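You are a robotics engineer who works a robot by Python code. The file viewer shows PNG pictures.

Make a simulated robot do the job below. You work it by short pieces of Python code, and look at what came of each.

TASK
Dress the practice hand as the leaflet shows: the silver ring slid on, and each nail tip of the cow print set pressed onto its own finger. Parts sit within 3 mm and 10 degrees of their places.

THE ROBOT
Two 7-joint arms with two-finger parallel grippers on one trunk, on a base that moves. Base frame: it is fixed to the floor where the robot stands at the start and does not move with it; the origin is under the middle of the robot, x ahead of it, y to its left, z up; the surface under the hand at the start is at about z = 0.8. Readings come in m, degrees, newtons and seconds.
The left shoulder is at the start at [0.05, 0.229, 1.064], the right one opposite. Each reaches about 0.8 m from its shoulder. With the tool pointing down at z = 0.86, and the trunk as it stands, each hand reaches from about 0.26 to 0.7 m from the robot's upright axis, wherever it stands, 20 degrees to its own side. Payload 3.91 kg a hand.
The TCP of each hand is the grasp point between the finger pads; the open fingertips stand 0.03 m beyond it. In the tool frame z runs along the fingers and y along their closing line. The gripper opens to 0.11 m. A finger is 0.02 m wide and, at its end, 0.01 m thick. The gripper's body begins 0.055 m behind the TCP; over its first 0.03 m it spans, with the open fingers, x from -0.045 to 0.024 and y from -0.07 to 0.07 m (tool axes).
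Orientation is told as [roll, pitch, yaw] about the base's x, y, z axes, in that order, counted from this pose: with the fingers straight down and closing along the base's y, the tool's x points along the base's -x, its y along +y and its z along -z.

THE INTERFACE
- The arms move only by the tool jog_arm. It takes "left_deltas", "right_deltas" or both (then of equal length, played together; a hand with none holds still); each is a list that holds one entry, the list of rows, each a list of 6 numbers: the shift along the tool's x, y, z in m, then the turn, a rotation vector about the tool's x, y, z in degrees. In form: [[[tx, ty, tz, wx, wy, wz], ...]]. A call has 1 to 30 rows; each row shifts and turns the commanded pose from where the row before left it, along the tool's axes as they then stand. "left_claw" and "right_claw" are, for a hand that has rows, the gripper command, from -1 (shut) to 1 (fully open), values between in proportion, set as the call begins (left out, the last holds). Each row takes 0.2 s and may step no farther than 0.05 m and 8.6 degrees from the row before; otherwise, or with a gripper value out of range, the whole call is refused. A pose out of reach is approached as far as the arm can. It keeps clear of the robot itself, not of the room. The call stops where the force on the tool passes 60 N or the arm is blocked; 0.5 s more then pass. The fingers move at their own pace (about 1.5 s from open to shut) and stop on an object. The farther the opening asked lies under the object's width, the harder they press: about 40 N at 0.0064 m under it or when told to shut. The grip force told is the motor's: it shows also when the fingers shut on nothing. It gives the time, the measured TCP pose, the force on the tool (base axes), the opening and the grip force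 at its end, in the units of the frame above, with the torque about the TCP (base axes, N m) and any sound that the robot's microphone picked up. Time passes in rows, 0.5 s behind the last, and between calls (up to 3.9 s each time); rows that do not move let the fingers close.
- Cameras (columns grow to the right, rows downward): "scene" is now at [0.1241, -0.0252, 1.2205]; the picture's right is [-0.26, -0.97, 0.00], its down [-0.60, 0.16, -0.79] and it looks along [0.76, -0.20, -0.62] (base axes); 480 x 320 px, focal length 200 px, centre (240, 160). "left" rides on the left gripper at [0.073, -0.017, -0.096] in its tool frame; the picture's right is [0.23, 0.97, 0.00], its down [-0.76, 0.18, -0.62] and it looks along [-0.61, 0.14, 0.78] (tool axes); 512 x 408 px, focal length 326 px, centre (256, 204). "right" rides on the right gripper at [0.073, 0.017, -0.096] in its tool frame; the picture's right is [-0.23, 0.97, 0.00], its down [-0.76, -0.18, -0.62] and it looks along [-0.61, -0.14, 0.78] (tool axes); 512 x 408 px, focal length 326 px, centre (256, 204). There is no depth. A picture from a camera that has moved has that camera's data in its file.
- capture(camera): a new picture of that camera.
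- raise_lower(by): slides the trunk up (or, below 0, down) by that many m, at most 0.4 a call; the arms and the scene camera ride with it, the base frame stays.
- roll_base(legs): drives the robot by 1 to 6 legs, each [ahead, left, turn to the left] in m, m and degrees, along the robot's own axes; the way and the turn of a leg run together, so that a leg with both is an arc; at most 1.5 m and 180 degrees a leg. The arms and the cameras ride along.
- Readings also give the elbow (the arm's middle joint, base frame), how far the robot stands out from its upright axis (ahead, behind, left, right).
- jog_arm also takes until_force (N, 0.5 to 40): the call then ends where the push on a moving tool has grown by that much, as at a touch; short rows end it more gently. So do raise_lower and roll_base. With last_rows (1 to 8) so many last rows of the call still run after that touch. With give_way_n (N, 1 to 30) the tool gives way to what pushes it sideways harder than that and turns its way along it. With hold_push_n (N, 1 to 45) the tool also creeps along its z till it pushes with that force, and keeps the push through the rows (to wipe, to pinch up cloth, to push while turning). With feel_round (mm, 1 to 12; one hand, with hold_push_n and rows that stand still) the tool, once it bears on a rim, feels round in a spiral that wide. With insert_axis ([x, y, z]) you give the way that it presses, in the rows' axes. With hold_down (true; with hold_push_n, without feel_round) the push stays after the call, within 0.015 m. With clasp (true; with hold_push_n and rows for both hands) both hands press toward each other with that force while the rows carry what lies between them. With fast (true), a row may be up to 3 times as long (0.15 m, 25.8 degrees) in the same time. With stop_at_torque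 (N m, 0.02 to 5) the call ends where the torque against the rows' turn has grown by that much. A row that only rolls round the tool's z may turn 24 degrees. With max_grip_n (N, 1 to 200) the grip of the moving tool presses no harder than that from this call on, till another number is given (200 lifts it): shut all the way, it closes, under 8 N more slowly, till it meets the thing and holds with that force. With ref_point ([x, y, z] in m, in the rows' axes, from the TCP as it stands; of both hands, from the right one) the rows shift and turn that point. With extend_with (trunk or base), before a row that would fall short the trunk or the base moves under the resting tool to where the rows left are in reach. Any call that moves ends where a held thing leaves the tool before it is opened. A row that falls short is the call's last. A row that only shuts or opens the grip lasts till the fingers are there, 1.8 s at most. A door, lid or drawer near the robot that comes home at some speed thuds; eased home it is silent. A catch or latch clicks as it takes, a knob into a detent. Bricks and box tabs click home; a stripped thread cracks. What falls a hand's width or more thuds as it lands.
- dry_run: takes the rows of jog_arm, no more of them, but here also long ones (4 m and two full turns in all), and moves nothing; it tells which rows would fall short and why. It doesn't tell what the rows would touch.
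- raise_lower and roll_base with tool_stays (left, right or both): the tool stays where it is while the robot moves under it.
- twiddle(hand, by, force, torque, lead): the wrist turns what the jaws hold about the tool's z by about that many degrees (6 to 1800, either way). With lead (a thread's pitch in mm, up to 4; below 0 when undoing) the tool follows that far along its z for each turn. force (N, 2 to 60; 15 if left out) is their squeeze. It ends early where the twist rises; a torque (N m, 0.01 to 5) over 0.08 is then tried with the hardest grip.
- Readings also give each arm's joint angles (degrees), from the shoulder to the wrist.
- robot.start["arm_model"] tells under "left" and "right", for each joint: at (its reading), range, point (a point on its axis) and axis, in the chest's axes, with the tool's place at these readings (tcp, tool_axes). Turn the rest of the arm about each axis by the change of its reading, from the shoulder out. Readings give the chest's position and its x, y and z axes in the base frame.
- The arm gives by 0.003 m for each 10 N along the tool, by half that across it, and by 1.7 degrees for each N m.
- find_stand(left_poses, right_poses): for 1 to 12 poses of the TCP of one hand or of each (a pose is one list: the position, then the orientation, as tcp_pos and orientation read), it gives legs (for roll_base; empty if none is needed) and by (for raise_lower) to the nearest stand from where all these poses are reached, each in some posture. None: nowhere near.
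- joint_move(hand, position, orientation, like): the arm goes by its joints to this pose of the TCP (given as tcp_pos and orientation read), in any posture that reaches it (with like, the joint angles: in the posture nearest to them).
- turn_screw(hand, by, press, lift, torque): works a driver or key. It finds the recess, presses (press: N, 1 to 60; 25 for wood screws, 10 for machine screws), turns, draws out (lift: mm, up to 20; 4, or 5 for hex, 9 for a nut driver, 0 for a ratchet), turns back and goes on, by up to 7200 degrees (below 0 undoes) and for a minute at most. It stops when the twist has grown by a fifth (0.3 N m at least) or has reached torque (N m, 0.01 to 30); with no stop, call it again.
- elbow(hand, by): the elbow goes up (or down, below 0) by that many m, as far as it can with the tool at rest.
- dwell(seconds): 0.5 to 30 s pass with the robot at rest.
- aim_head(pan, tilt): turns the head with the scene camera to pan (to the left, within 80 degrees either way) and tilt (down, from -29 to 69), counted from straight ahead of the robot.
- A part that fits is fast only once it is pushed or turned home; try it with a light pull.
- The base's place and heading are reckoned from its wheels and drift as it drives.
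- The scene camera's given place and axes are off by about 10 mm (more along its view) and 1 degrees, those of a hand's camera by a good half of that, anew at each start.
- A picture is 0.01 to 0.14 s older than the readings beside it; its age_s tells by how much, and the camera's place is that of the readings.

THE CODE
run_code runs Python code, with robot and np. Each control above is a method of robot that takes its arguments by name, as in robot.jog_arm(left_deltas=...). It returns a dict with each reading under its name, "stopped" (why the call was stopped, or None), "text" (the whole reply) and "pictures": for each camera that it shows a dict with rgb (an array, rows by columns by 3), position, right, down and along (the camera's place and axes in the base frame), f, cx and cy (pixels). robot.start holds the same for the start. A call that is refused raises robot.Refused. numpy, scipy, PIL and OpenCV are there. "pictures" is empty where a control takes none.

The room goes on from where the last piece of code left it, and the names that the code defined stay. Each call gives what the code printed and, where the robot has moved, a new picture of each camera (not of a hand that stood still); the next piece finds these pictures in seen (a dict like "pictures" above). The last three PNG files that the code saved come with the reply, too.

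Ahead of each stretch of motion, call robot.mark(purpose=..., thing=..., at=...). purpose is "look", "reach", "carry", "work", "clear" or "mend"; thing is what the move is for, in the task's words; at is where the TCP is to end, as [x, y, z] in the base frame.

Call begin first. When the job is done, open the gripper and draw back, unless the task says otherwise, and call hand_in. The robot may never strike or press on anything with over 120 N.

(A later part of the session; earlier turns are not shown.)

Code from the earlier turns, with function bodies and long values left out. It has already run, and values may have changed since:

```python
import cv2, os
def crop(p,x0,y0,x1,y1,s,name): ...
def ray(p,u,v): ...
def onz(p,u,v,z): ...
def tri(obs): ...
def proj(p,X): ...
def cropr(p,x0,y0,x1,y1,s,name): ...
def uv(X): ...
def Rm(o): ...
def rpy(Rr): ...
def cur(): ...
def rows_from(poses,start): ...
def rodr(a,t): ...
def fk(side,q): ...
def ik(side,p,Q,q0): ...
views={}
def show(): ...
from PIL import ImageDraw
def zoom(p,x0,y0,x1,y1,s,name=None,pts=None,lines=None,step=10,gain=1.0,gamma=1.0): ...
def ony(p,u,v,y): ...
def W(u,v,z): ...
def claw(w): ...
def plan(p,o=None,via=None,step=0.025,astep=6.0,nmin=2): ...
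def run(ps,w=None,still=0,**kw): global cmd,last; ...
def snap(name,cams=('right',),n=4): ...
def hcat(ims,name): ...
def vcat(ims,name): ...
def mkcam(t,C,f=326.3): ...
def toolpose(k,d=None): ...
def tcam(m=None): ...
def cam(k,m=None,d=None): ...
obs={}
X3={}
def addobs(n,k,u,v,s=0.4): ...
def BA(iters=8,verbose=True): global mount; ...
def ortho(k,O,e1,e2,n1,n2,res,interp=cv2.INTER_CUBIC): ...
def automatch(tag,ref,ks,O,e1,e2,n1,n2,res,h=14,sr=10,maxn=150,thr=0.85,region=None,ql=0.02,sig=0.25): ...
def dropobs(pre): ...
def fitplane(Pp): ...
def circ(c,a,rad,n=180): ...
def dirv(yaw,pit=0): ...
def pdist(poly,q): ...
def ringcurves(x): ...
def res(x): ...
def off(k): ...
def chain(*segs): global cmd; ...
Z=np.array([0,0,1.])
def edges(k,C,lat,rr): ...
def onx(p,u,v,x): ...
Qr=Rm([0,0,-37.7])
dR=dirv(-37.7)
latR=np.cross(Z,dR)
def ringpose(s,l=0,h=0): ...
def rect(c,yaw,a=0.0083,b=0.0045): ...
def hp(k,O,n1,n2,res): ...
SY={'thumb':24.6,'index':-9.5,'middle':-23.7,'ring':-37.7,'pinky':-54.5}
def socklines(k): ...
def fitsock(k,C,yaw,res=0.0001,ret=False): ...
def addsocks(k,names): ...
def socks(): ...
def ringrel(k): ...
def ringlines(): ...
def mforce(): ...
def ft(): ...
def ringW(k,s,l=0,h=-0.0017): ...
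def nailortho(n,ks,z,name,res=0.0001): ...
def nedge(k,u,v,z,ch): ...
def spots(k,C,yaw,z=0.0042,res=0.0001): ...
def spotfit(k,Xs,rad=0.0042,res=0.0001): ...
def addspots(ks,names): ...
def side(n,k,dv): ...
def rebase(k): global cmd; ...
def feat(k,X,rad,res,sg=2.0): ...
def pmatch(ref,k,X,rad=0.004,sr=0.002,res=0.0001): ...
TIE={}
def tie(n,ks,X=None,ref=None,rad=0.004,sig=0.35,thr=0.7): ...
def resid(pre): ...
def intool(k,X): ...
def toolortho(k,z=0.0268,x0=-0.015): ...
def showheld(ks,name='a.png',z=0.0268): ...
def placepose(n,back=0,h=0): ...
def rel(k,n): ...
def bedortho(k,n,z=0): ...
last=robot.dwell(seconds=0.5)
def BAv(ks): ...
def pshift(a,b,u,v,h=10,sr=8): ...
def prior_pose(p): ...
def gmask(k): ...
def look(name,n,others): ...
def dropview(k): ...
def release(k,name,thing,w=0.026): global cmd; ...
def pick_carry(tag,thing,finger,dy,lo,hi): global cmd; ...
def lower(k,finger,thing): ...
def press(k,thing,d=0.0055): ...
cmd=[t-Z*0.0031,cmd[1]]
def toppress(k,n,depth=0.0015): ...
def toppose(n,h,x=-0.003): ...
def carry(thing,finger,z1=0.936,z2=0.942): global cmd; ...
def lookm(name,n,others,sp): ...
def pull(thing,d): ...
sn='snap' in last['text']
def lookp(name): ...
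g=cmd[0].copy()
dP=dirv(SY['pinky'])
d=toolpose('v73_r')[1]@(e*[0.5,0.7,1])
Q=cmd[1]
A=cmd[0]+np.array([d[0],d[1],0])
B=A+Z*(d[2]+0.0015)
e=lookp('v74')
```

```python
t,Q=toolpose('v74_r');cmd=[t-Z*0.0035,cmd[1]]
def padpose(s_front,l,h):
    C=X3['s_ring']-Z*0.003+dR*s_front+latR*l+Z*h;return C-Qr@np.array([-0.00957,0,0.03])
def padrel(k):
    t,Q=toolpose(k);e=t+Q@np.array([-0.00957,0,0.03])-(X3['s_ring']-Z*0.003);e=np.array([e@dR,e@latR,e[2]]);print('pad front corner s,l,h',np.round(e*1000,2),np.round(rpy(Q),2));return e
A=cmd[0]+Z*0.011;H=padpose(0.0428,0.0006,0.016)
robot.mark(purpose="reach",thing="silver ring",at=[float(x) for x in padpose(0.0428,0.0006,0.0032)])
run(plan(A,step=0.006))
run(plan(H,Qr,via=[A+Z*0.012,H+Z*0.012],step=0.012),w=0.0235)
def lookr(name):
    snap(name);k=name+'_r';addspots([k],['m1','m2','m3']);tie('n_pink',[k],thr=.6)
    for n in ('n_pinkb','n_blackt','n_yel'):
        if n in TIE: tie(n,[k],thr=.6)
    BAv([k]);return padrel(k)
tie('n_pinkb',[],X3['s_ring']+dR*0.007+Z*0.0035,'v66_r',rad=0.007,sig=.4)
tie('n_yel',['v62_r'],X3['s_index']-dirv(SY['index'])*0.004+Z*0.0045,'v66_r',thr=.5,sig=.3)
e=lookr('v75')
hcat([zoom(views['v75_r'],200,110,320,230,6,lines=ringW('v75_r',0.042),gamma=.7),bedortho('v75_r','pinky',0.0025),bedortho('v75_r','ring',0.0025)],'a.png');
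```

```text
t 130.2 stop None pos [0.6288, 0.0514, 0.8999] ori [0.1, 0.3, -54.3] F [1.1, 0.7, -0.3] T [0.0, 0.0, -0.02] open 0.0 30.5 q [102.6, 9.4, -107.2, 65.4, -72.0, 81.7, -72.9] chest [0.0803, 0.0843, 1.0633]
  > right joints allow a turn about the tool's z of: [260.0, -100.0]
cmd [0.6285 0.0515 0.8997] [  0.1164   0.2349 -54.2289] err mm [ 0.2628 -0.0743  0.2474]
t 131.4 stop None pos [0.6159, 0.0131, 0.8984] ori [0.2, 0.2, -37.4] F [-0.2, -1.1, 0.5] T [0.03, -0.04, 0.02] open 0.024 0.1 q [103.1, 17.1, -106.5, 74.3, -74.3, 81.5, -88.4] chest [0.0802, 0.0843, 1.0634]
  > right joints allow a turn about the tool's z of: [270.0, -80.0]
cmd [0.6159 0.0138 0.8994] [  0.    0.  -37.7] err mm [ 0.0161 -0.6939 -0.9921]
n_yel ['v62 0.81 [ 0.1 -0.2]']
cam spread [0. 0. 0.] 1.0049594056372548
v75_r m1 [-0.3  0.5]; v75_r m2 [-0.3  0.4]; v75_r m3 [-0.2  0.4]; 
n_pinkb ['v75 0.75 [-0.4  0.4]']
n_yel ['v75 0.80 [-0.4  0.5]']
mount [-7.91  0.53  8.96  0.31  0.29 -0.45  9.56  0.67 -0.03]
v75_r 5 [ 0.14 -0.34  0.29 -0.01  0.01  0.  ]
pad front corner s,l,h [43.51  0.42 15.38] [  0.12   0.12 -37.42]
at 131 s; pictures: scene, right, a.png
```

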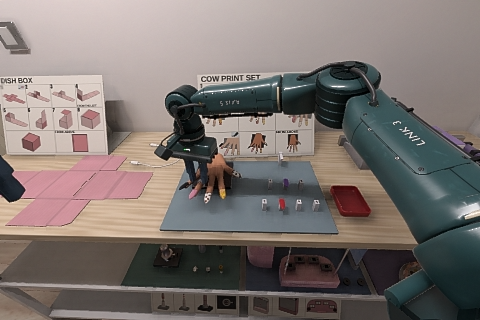

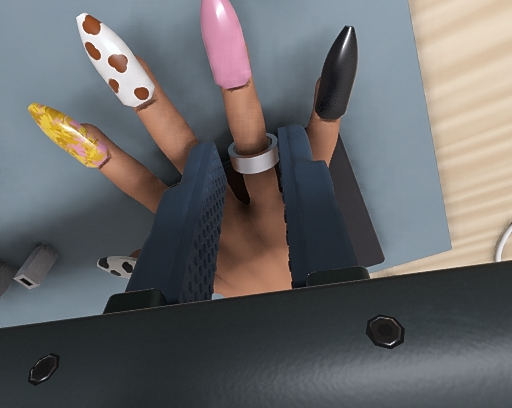

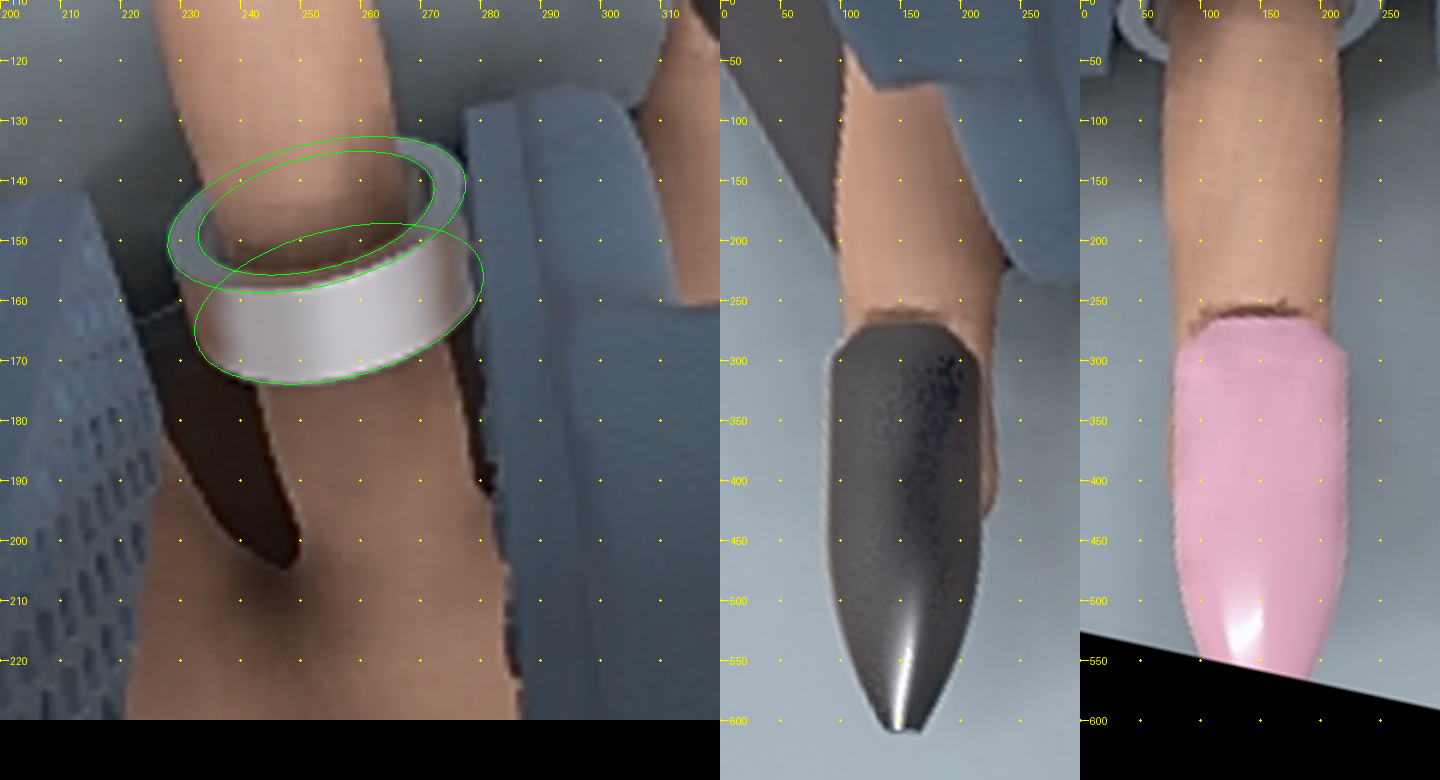

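```python
tie('n_blackt',[],X3['s_pinky']-dP*0.024+Z*0.002,'v75_r',sig=.3)
Q=cmd[1];A=cmd[0]-dR*0.0013+latR*0.0004;B=A-Z*0.0128
run([(A+(B-A)*s,Q) for s in (0.15,0.35,0.55,0.7,0.82,0.92,1)],until_force=3,still=2);ft()
e=lookr('v76')
zoom(views['v76_r'],200,110,320,230,7,'a.png',lines=ringW('v76_r',0.042),gamma=.7);
```

```text
cmd reset to reading
t 133.6 stop stopped in row 8 (right hand): the force on the tool changed by as much as was asked; the commanded pose now lies on the row's line, as far along as the tool got pos [0.6137, 0.0138, 0.8881] ori [0.1, 0.1, -37.5] F [0.7, -0.2, 0.3] T [0.01, 0.01, -0.01] open 0.024 0.0 q [102.2, 17.1, -106.8, 74.7, -75.0, 80.5, -87.8] chest [0.0802, 0.0844, 1.0633]
  > right joints allow a turn about the tool's z of: [270.0, -80.0]
  > stopped in row 8 (right hand): the force on the tool changed by as much as was asked; the commanded pose now lies on the row's line, as far along as the tool got
cmd [0.6137 0.0138 0.8881] [  0.    0.  -37.7] err mm [0. 0. 0.]
tool F [-0.68  0.27 -0.3 ] T [-0.002  0.014  0.01 ]
cam spread [0. 0. 0.] 13.071447035845589
v76_r m1 [-0.1  0. ]; v76_r m2 [-0.1 -0.1]; v76_r m3 [-0.1 -0. ]; 
n_pinkb ['v76 0.68 [0.1 0.4]']
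n_blackt ['v76 0.96 [0.1 0.4]']
n_yel ['v76 0.82 [-0.  -0.2]']
mount [-7.91  0.52  8.97  0.31  0.29 -0.45  9.56  0.67 -0.03]
v76_r 6 [ 0.03 -0.26 -0.42  0.   -0.01  0.01]
pad front corner s,l,h [41.75  0.42  5.01] [  0.13   0.07 -37.54]
at 134 s; pictures: scene, right, a.png
```

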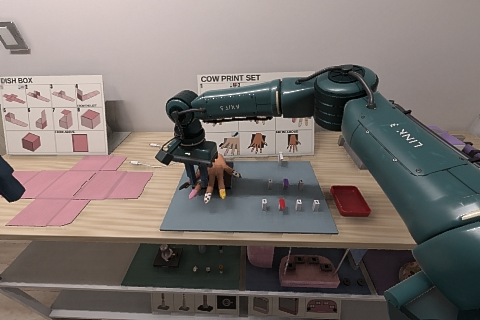

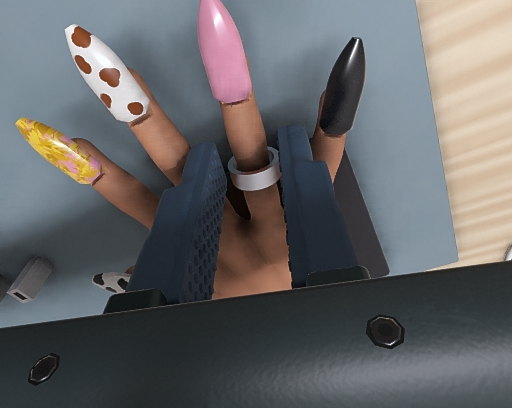

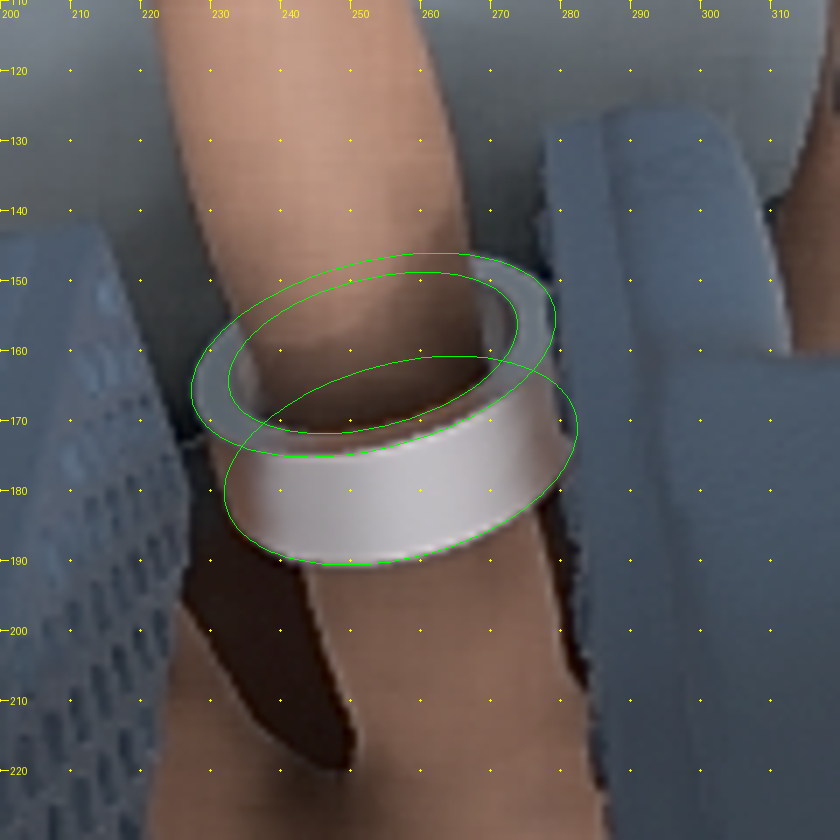

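```python
rebase('v76_r');Q=cmd[1]
run([(cmd[0]-Z*0.0008,Q)],w=0.0,still=3,max_grip_n=16);ft()
e=lookr('v77')
zoom(views['v77_r'],200,110,320,230,7,'a.png',lines=ringW('v77_r',0.042),gamma=.7);
```

```text
cmd reset to reading
t 135.4 stop stopped in row 3 (right hand): the held thing left the tool; the commanded pose is now the measured one pos [0.6157, 0.013, 0.8935] ori [0.2, -0.4, -37.5] F [-0.5, -0.8, 2.3] T [-0.06, 0.0, -0.03] open 0.0 1.5 q [102.7, 17.3, -106.7, 75.0, -75.2, 80.7, -87.5] chest [0.0808, 0.0845, 1.0639]
  > left_mean force: [-0.38, -0.25, -0.19]
  > right_mean force: [-1.52, -1.24, 8.91]
  > right joints allow a turn about the tool's z of: [270.0, -80.0]
  > stopped in row 3 (right hand): the held thing left the tool; the commanded pose is now the measured one
cmd [0.6157 0.013  0.8935] [  0.1268   0.0674 -37.5355] err mm [0. 0. 0.]
tool F [ 0.46 -1.89 -8.91] T [ 0.048 -0.037  0.03 ]
cam spread [0. 0. 0.] 2.627505233864379
v77_r m1 [ 0.6 -0.1]; v77_r m2 [ 0.6 -0.2]; v77_r m3 [ 0.6 -0.1]; 
n_pinkb ['v77 0.71 [ 0.6 -0. ]']
n_blackt ['v77 0.97 [ 0.6 -0.2]']
n_yel ['v77 0.81 [ 0.6 -0.1]']
mount [-7.91  0.53  8.96  0.31  0.29 -0.45  9.56  0.68 -0.03]
v77_r 6 [-0.47  0.35  0.04  0.01  0.01  0.  ]
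pad front corner s,l,h [42.6   0.22 10.19] [  0.27  -0.43 -37.65]
at 135 s; pictures: scene, right, a.png
```

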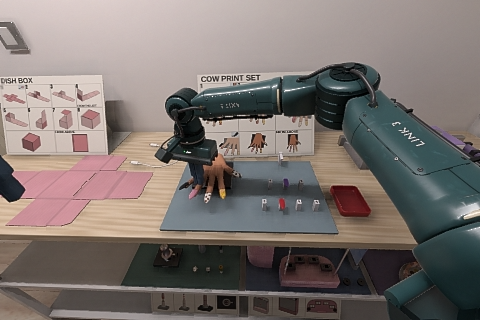

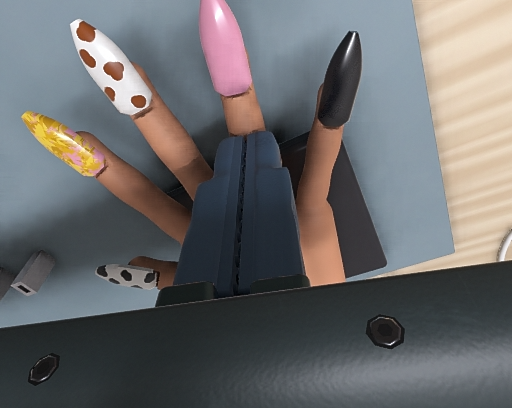

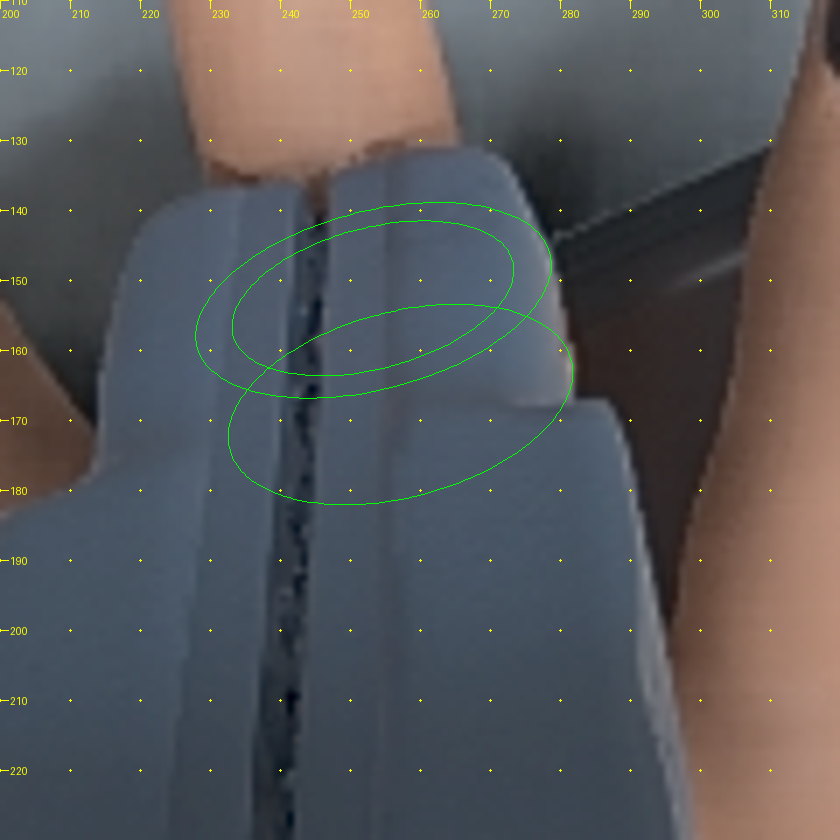

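```python
rebase('v77_r');Q=cmd[1];A=cmd[0]+Z*0.005
robot.mark(purpose="mend",thing="silver ring",at=[float(x) for x in A])
run([(cmd[0]+Z*0.0025,Q),(A,Q)])
run([],w=0.025,still=1,max_grip_n=20)
e=lookr('v78')
zoom(views['v78_r'],200,110,320,230,7,'a.png',lines=ringW('v78_r',0.042),gamma=.7);
```

```text
t 136.2 stop None pos [0.6145, 0.013, 0.8974] ori [0.5, -0.2, -37.6] F [-0.3, 0.7, -0.2] T [0.0, 0.04, 0.01] open 0.0002 0.0 q [103.0, 17.4, -106.4, 75.1, -75.0, 81.1, -87.5] chest [0.0811, 0.0845, 1.0641]
  > right joints allow a turn about the tool's z of: [270.0, -80.0]
cmd [0.6152 0.0136 0.8985] [  0.2658  -0.4299 -37.6491] err mm [-0.7292 -0.6358 -1.1113]
t 137.0 stop None pos [0.6144, 0.013, 0.8976] ori [0.5, -0.2, -37.6] F [-0.4, 0.5, 0.8] T [-0.02, 0.02, -0.01] open 0.0251 0.0 q [103.1, 17.4, -106.4, 75.1, -75.0, 81.1, -87.5] chest [0.081, 0.0845, 1.0641]
  > left_mean force: [0.16, 0.19, 0.26]
  > right_mean force: [-0.13, -0.29, 0.05]
  > right joints allow a turn about the tool's z of: [270.0, -80.0]
cmd [0.6152 0.0136 0.8985] [  0.2658  -0.4299 -37.6491] err mm [-0.8292 -0.6358 -0.9113]
cam spread [0. 0. 0.] 6.382397620506536
v78_r m1 [0.4 0.1]; v78_r m2 [ 0.5 -0. ]; v78_r m3 [0.4 0. ]; 
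n_pinkb ['v78 0.75 [0.6 0.3]']
n_blackt ['v78 0.96 [0.6 0.4]']
n_yel ['v78 0.83 [ 0.5 -0.1]']
mount [-7.9   0.53  8.96  0.31  0.29 -0.45  9.56  0.68 -0.03]
v78_r 6 [-0.44 -0.03 -0.4  -0.01  0.01  0.02]
pad front corner s,l,h [42.57  0.05 14.44] [  0.41  -0.34 -37.69]
at 137 s; pictures: scene, right, a.png
```

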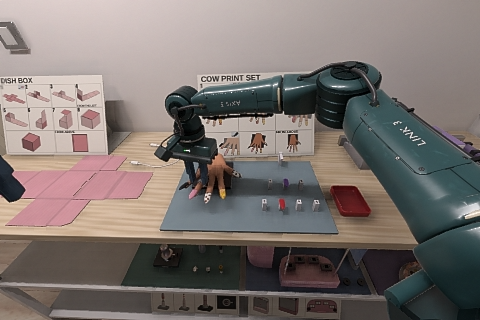

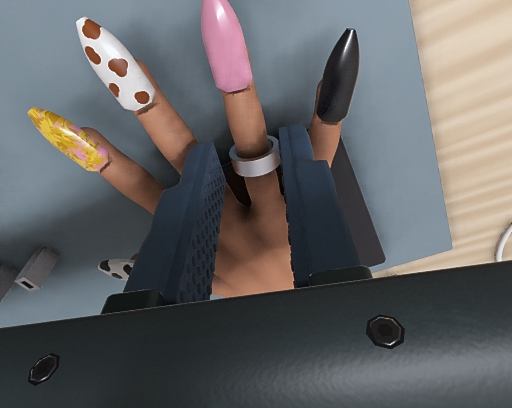

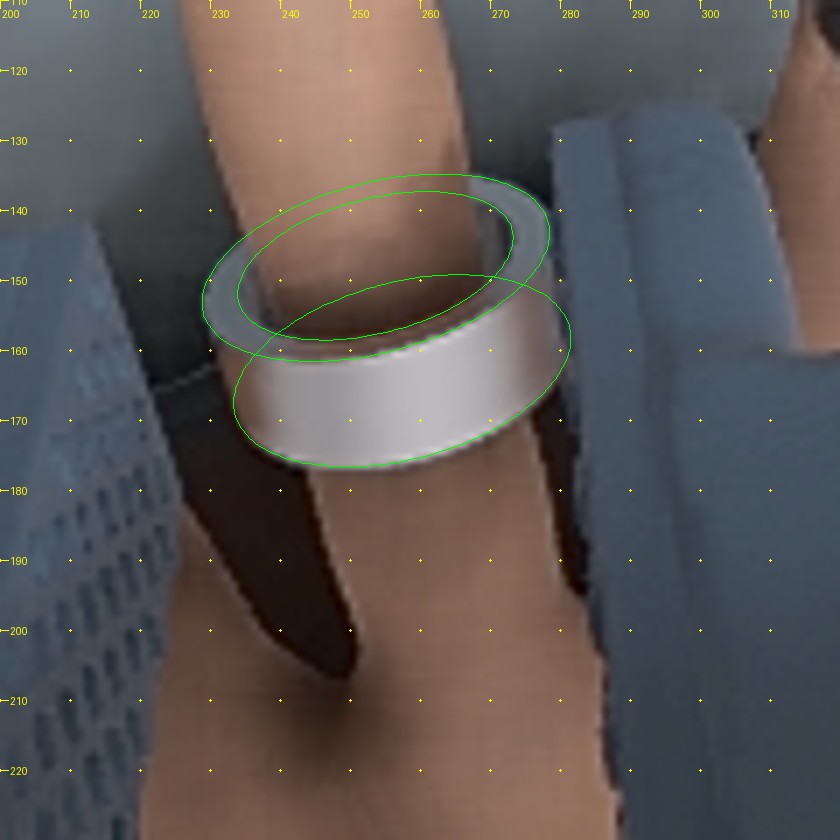

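```python
rebase('v78_r')
Qr2=Rm([-10,0,-37.7]);AX=lambda s,l=0,h=0: X3['s_ring']-Z*0.003+dR*s+latR*l+Z*h
RC=AX(0.0421,0,-0.0017)
H=RC-Qr2@np.array([-0.0107,0,0.043])
robot.mark(purpose="mend",thing="silver ring",at=[float(x) for x in RC-Qr2@np.array([-0.0107,0,0.031])])
ps=plan(H,Qr2,astep=2.6)
print(robot.dry_run(right_deltas=[rows_from(ps+[(RC-Qr2@np.array([-0.0107,0,0.029]),Qr2)],cmd)])['text'])
run(ps[:2],w=0.029);run(ps[2:],w=0.0237)
e=lookr('v79');print('ring in tool',intool('v79_r',AX(0.0421,0,-0.0017))*1000)
zoom(views['v79_r'],200,110,320,230,7,'a.png',lines=ringW('v79_r',0.0421),gamma=.7);
```

```text
every row is in reach
t 137.8 stop None pos [0.6154, 0.0165, 0.896] ori [-3.4, -0.3, -37.7] F [0.3, 0.1, 0.5] T [0.01, -0.04, -0.02] open 0.0288 0.0 q [102.7, 14.2, -107.0, 70.8, -73.9, 84.7, -88.7] chest [0.0811, 0.0844, 1.0641]
  > right joints allow a turn about the tool's z of: [270.0, -80.0]
cmd [0.6164 0.016  0.8964] [ -3.5019  -0.2107 -37.6836] err mm [-1.037   0.4668 -0.377 ]
t 138.7 stop None pos [0.619, 0.0225, 0.8935] ori [-10.0, 0.2, -37.6] F [0.4, -0.4, -0.8] T [-0.01, -0.01, 0.0] open 0.0241 0.1 q [101.5, 8.2, -108.1, 61.8, -72.2, 91.4, -91.9] chest [0.0811, 0.0847, 1.0641]
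  > right joints allow a turn about the tool's z of: [270.0, -80.0]
cmd [0.6186 0.0203 0.894 ] [-10.    0.  -37.7] err mm [ 0.3543  2.1522 -0.545 ]
cam spread [0. 0. 0.] 4.5151590584150325
v79_r m1 [-0.1  0.2]; v79_r m2 [-0.1  0.2]; v79_r m3 [-0.   0.2]; 
n_pinkb ['v79 0.73 [-0.1  0.5]']
n_blackt ['v79 0.86 [-0.1  0.2]']
n_yel ['v79 0.82 [-0.1  0.3]']
mount [-7.91  0.53  8.96  0.31  0.29 -0.45  9.56  0.68 -0.03]
v79_r 6 [-0.01 -0.13  0.12 -0.   -0.   -0.  ]
pad front corner s,l,h [40.9   3.39 10.86] [-10.07   0.16 -37.69]
ring in tool [-10.804   -1.1469  42.9579]
at 139 s; pictures: scene, right, a.png
```

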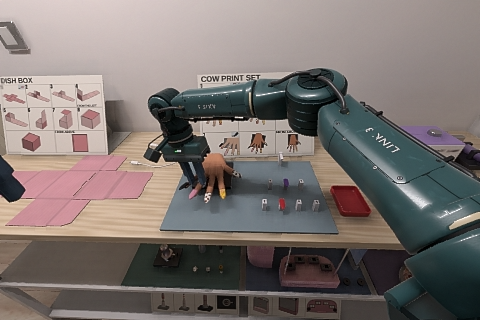

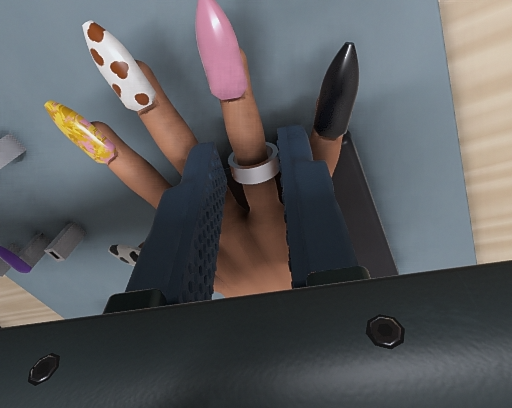

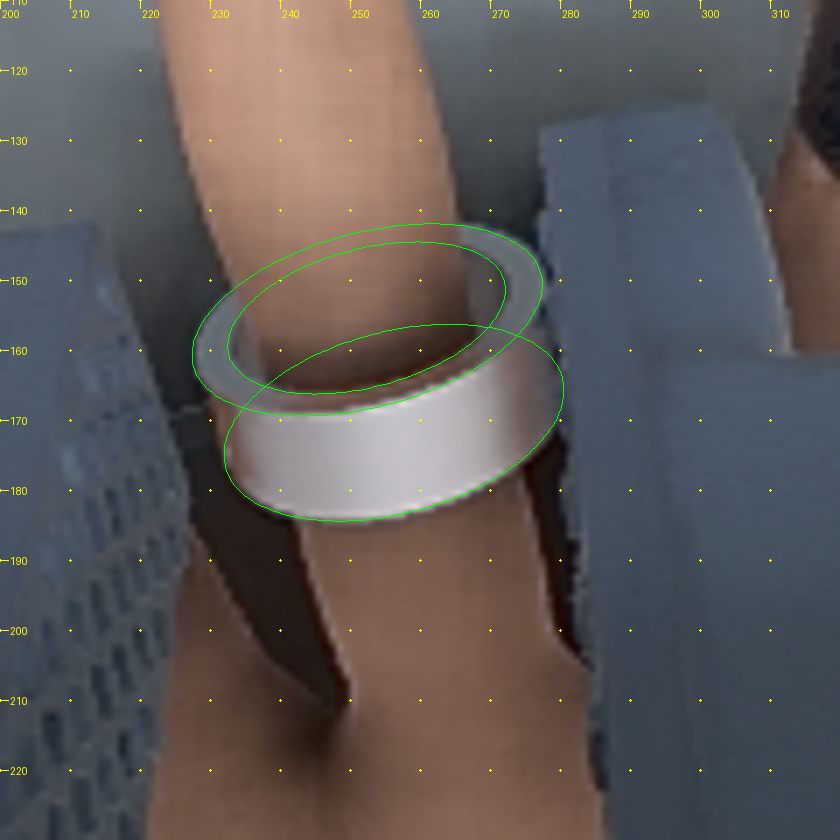

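```python
Q=cmd[1];A=cmd[0]+Q@np.array([0,-0.001,0]);B=A+Q@np.array([0,0,0.0138])
run([(A+(B-A)*s,Q) for s in (0.12,0.32,0.52,0.68,0.8,0.91,1)],until_force=3,still=2);ft()
e=lookr('v80');print('ring in tool',intool('v80_r',AX(0.0421,0,-0.0017))*1000)
zoom(views['v80_r'],200,110,320,230,7,'a.png',lines=ringW('v80_r',0.0421),gamma=.7);
```

```text
cmd reset to reading
t 140.6 stop stopped in row 7 (right hand): the force on the tool changed by as much as was asked; the commanded pose now lies on the row's line, as far along as the tool got pos [0.6168, 0.0182, 0.8836] ori [-10.0, 0.1, -37.7] F [0.2, 0.4, -0.1] T [-0.01, 0.0, 0.02] open 0.0239 0.1 q [100.7, 8.9, -108.4, 63.0, -72.8, 90.3, -91.3] chest [0.081, 0.0846, 1.0641]
  > right joints allow a turn about the tool's z of: [270.0, -80.0]
  > stopped in row 7 (right hand): the force on the tool changed by as much as was asked; the commanded pose now lies on the row's line, as far along as the tool got
cmd [0.6168 0.0182 0.8836] [-10.    0.  -37.7] err mm [0. 0. 0.]
tool F [0.09 0.45 0.02] T [ 0.008 -0.009 -0.019]
cam spread [0. 0. 0.] 8.318402458639707
v80_r m1 [-0.1  0.2]; v80_r m2 [-0.1  0.1]; v80_r m3 [-0.   0.2]; 
n_pinkb ['v80 0.67 [-0.2  0.3]']
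n_blackt ['v80 0.88 [-0.  0.]']
n_yel ['v80 0.82 [-0.1  0.2]']
mount [-7.9   0.53  8.96  0.31  0.29 -0.45  9.56  0.67 -0.02]
v80_r 6 [ 0.03 -0.02  0.16 -0.01  0.01  0.03]
pad front corner s,l,h [40.8   0.27  0.84] [-10.06   0.13 -37.73]
ring in tool [-10.88     0.1751  32.5498]
at 141 s; pictures: scene, right, a.png
```

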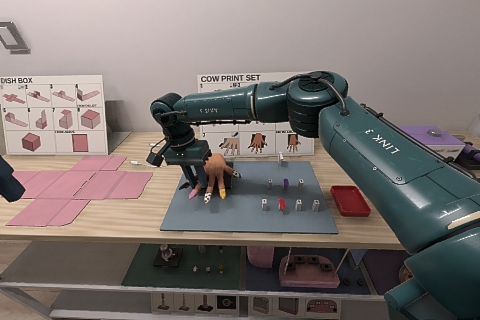

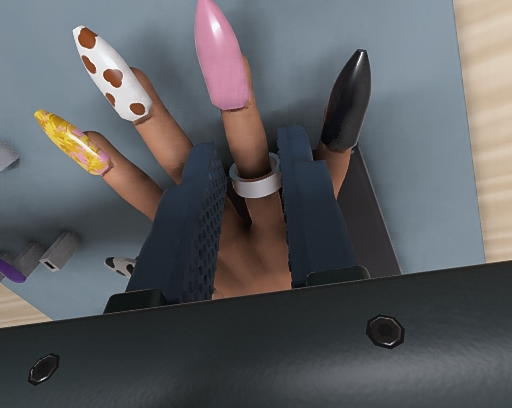

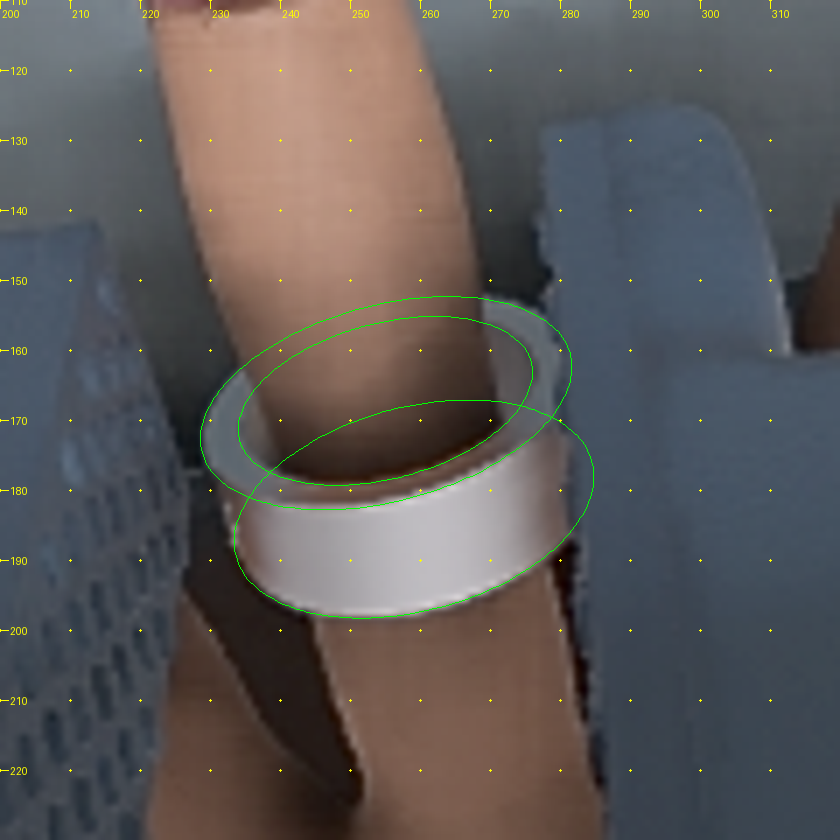

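```python
rebase('v80_r');Q=cmd[1];A=cmd[0]+Q@np.array([0,0.0006,0.0003]);B=A+Q@np.array([0,0,0.001])
run([(A,Q),(B,Q)]);ft()
run([],w=0.0203,still=2,max_grip_n=15);ft()
e=lookr('v81');print('ring in tool',intool('v81_r',AX(0.0421,0,-0.0017))*1000)
zoom(views['v81_r'],200,110,320,230,7,'a.png',lines=ringW('v81_r',0.0421),gamma=.7);
```

```text
t 141.0 stop None pos [0.6168, 0.0182, 0.8836] ori [-9.9, 0.1, -37.7] F [0.6, -0.7, 2.0] T [-0.06, 0.03, 0.0] open 0.0242 0.1 q [100.7, 8.9, -108.4, 63.0, -72.8, 90.3, -91.3] chest [0.081, 0.0846, 1.0641]
  > right joints allow a turn about the tool's z of: [270.0, -80.0]
cmd [0.6176 0.0192 0.8824] [-10.061    0.1304 -37.7345] err mm [-0.7939 -0.962   1.1944]
tool F [-0.9  -0.53 -1.94] T [ 0.066 -0.013  0.002]
t 141.6 stop None pos [0.6168, 0.0183, 0.8835] ori [-10.0, 0.1, -37.7] F [0.4, -0.3, 2.5] T [-0.02, -0.04, 0.03] open 0.0219 7.6 q [100.7, 8.9, -108.5, 63.0, -72.9, 90.3, -91.3] chest [0.0809, 0.0846, 1.0641]
  > left_mean force: [-0.15, 0.27, 0.02]
  > right_mean force: [0.45, -0.08, 2.6]
  > right joints allow a turn about the tool's z of: [270.0, -80.0]
cmd [0.6176 0.0192 0.8824] [-10.061    0.1304 -37.7345] err mm [-0.7939 -0.862   1.0944]
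tool F [-0.4  -0.25 -2.6 ] T [-0.009 -0.048 -0.022]
cam spread [0. 0. 0.] 3.3531294679330066
v81_r m1 [ 0.3 -0.1]; v81_r m2 [ 0.3 -0.2]; v81_r m3 [ 0.4 -0.1]; 
n_pinkb ['v81 0.70 [ 0.1 -0.1]']
n_blackt ['v81 0.88 [ 0.3 -0.4]']
n_yel ['v81 0.82 [ 0.3 -0. ]']
mount [-7.9   0.53  8.96  0.31  0.29 -0.45  9.56  0.68 -0.02]
v81_r 6 [-0.15  0.46  0.25 -0.    0.02  0.  ]
pad front corner s,l,h [40.84  0.27  0.59] [-10.09   0.06 -37.76]
ring in tool [-10.8331   0.1415  32.3018]
at 142 s; pictures: scene, a.png
```

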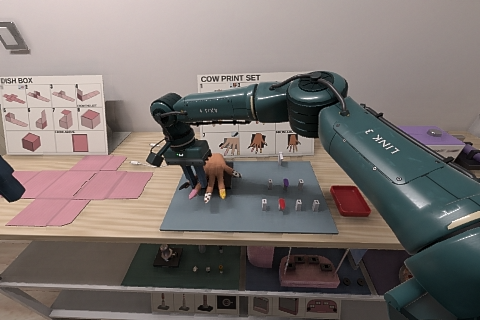

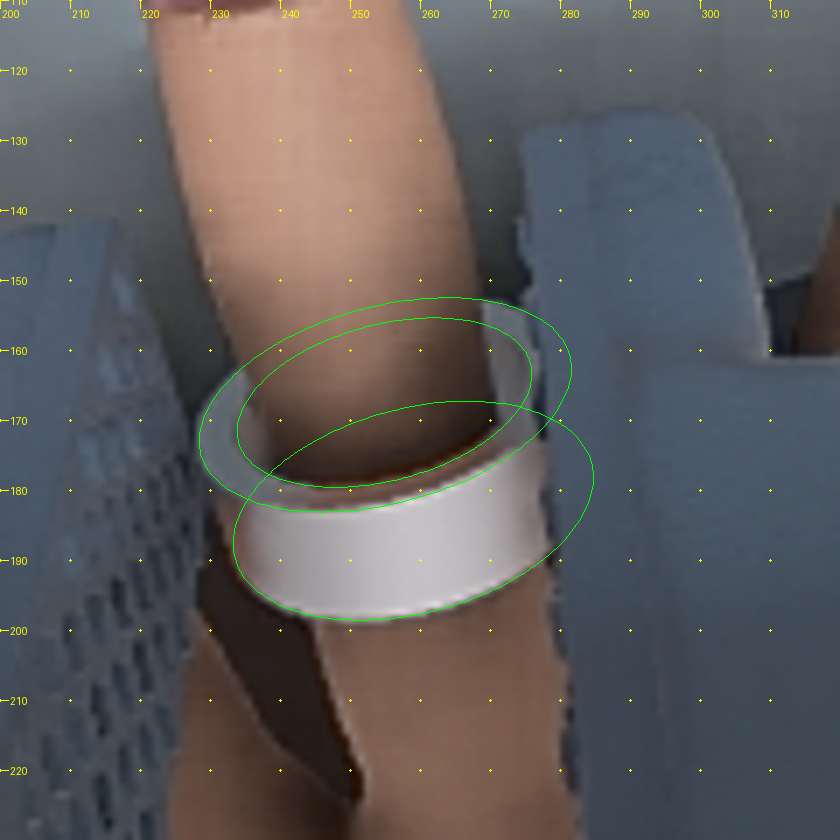

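```python
ringT=np.array([-0.01083,0,0.0324])
Q=cmd[1];g=cmd[0].copy();B=g+Q@np.array([0,-0.0006,-0.0012])+Z*0.0018
robot.mark(purpose="work",thing="silver ring",at=[float(x) for x in B])
run([(g+(B-g)*s,Q) for s in (0.4,0.75,1)],still=3);ft()
e=lookr('v82');e=ringrel('v82_r')
hcat([zoom(views[k],210,130,300,220,7,lines=ringlines(),gamma=.7) for k in ('v81_r','v82_r')],'a.png');
```

```text
t 142.9 stop None pos [0.6184, 0.0193, 0.8843] ori [-9.9, 0.1, -37.7] F [-0.4, 0.5, 0.4] T [-0.01, -0.01, 0.0] open 0.0212 4.6 q [100.9, 9.0, -108.4, 63.1, -72.8, 90.5, -91.3] chest [0.081, 0.0845, 1.0641]
  > left_mean force: [-0.33, 0.3, 0.17]
  > right_mean force: [0.25, 0.24, 0.12]
  > right joints allow a turn about the tool's z of: [270.0, -80.0]
cmd [0.6174 0.0189 0.8855] [-10.061    0.1304 -37.7345] err mm [ 1.0371  0.4412 -1.1919]
tool F [-0.05  0.32 -0.18] T [ 0.002 -0.014  0.002]
cam spread [0. 0. 0.] 6.825809653288399
v82_r m1 [ 0.5 -0.2]; v82_r m2 [ 0.5 -0.3]; v82_r m3 [ 0.5 -0.3]; 
n_pinkb ['v82 0.72 [ 0.4 -0.2]']
n_blackt ['v82 0.89 [ 0.5 -0.4]']
n_yel ['v82 0.82 [ 0.5 -0.2]']
mount [-7.89  0.54  8.95  0.31  0.28 -0.45  9.56  0.68 -0.02]
v82_r 6 [-0.31  0.52  0.09 -0.01  0.02  0.  ]
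pad front corner s,l,h [40.79  0.04  2.36] [-10.04   0.09 -37.76]
ring rel. axis s,l,h 42.049512098143644 -0.382492316590873 -0.0008767331894921071 [-10.0433   0.0947 -37.7577]
at 143 s; pictures: scene, a.png
```

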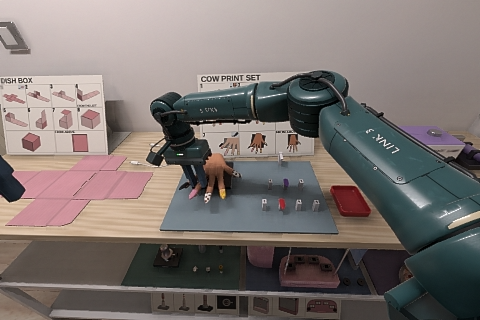

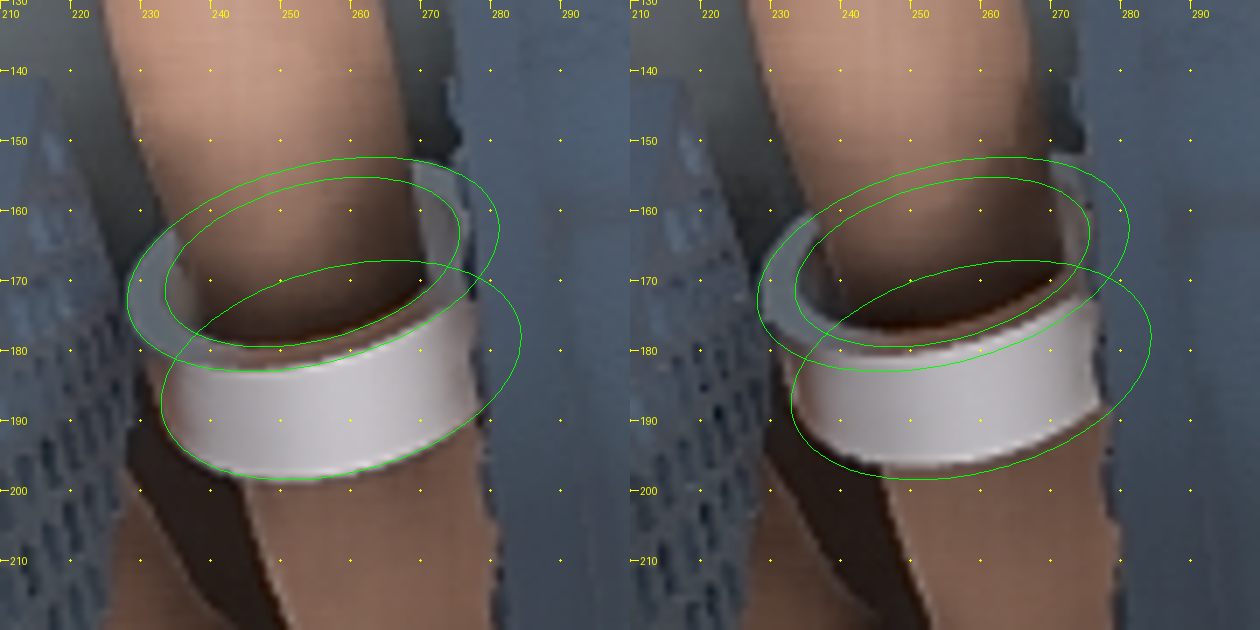

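```python
lc,ln,sd=fitplane([X3[n] for n in X3 if n.startswith('lf') and n in obs and len(obs[n])>=2 and 'v1_r' in obs[n]])
le1=np.cross([0,0,1],ln);le1/=np.linalg.norm(le1);le2=np.cross(le1,ln)
def onleaf(k,u,v):
    o,d=ray(cam(k),u,v);return o+d*((lc-o)@ln)/(d@ln)
cs={'p7':onleaf('v3_r',489,141),'p8':onleaf('v4_r',405,219),'p5':onleaf('v2_r',341,212),'p6':onleaf('v2_r',206,229.5),'p2':onleaf('v2_r',344,259)}
def lo(k,C,half=0.018):
    res=2*half/480;a=ortho(k,C-le1*half-le2*half,le1,le2,480,480,res,cv2.INTER_LANCZOS4)[0].astype(float);a=np.clip(a*225/np.percentile(a,90),0,255).astype(np.uint8);im=zoom(a,0,0,480,480,1,step=40);ImageDraw.Draw(im).text((200,460),k,fill=(0,160,0));return im
vcat([hcat([lo('v3_r',cs['p7']),lo('v2_r',cs['p7']),lo('v1_r',cs['p7'])],None),hcat([lo('v2_r',cs['p5']),lo('v2_r',cs['p6']),lo('v2_r',cs['p2'])],None)],'a.png')
hcat([lo('v4_r',cs['p8'],0.012),lo('v26_r',cs['p8'],0.012),lo('v57_r',cs['p8'],0.012)],'b.png');
```

```text
at 143 s; pictures: a.png, b.png
```

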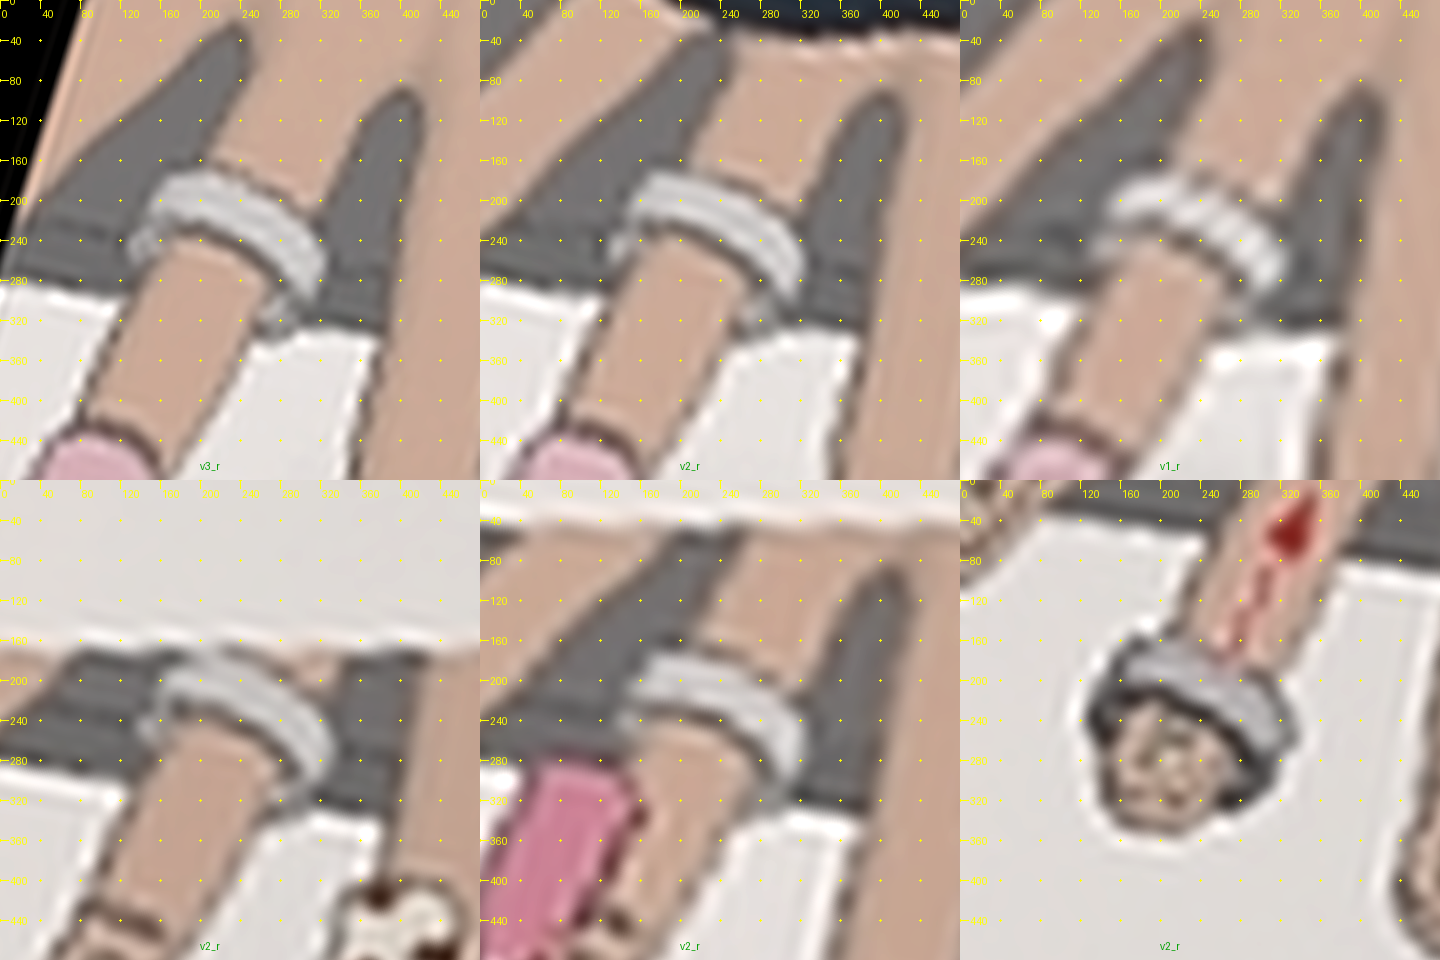

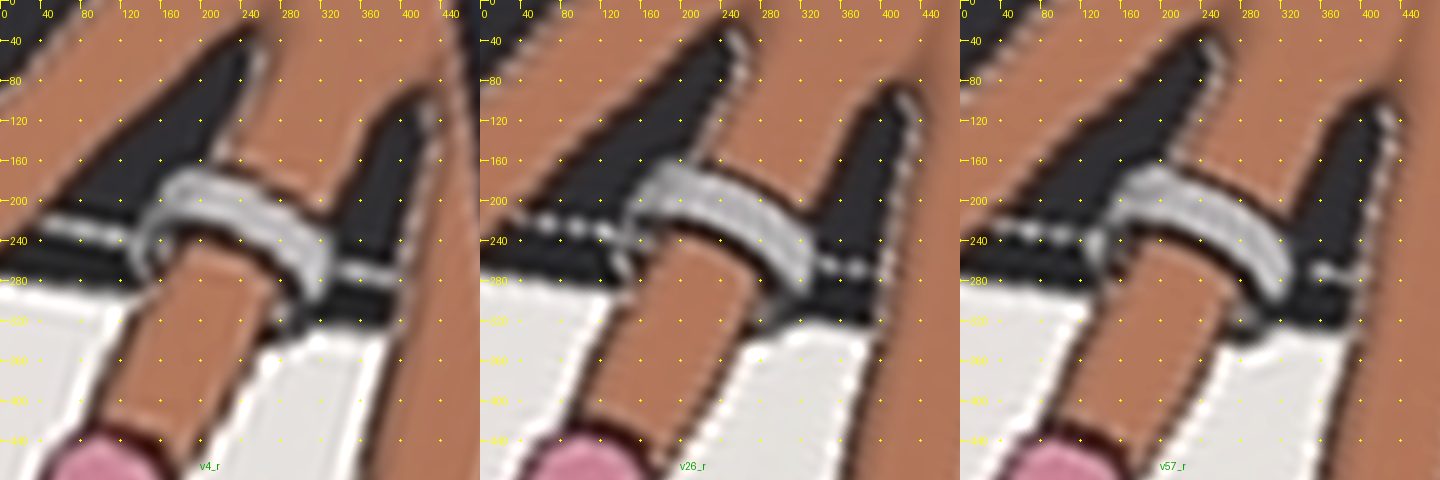

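```python
p0,Q0=cmd[0].copy(),cmd[1].copy()
pend=W(0.50,0.20,1.0)
print(pend, uv(p0))
robot.mark(purpose="clear", thing="silver ring", at=[float(x) for x in pend])
zt=Q0[:,2]
ps=[(p0.copy(),Q0.copy())]+[(p0-zt*d,Q0.copy()) for d in (0.002,0.006,0.013,0.023,0.035)]
run(ps,w=0.0245)
print(last['stopped'], last.get('sound'))
print(last['text'][-600:])
print(lookr('v83'))
```

```text
[ 0.5382 -0.0188  1.    ] [0.5573 0.2664 0.8855]
t 144.6 stop None pos [0.6202, 0.0228, 0.9199] ori [-9.9, 0.2, -37.6] F [0.0, 0.1, 0.4] T [-0.01, -0.02, -0.03] open 0.0244 0.0 q [103.5, 7.7, -106.6, 60.3, -71.3, 94.2, -92.5] chest [0.0811, 0.0846, 1.0641]
  > right joints allow a turn about the tool's z of: [270.0, -80.0]
cmd [0.6212 0.0236 0.92  ] [-10.061    0.1304 -37.7345] err mm [-0.967  -0.8464 -0.0536]
None None
ientation: [-9.9, 0.2, -37.6]
right_contact_force: [0.0, 0.1, 0.4]
right_ft_torque: [-0.01, -0.02, -0.03]
right_opening: 0.0244
right_gripper_force: 0.0
right_joint angles: [103.5, 7.7, -106.6, 60.3, -71.3, 94.2, -92.5]
right_elbow: [0.4331, -0.1673, 1.1315]
right joints allow a turn about the tool's z of: [270.0, -80.0]
trunk travel left (down, up): [-0.284, 0.219]
robot x, y, heading: [0.081, 0.086, -0.4]
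stands out: [0.612, 0.295, 0.522, 0.323]
chest position: [0.0811, 0.0846, 1.0641]
chest axes: [[1.0, 0.0008, -0.0001], [-0.0008, 1.0, 0.0], [0.0001, 0.0, 1.0]]
head pan, tilt: [-22.0, 36.1]
cam spread [0. 0. 0.] 4.089744817197713
v83_r m1 [0.1 0.1]; v83_r m2 [0.1 0.1]; v83_r m3 [0.1 0.2]; 
n_pinkb ['v83 0.76 [0.1 0.3]']
n_blackt ['v83 0.89 [0.2 0.3]']
n_yel ['v83 0.80 [0.1 0.1]']
mount [-7.88  0.54  8.95  0.31  0.28 -0.45  9.56  0.68 -0.01]
v83_r 6 [-0.17 -0.14 -0.17 -0.01  0.01  0.03]
pad front corner s,l,h [40.96  5.86 37.03] [-10.     0.16 -37.7 ]
[0.041  0.0059 0.037 ]
at 145 s; pictures: scene, right
```

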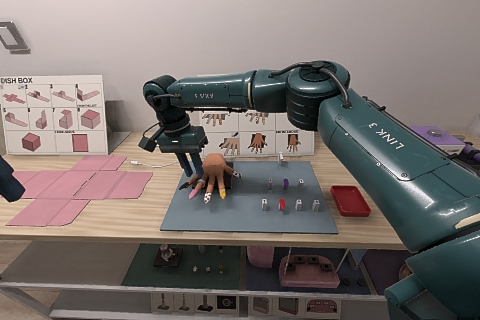

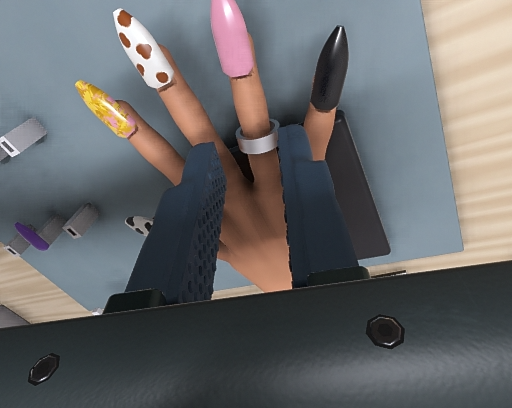

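```python
zoom(views['v83_r'],200,80,320,200,7,'a.png',lines=ringW('v83_r',0.0421),gamma=.7)
zoom(views['v83_r'],200,80,320,200,7,'b.png',gamma=.7)
```

```text
at 145 s; pictures: a.png, b.png
```

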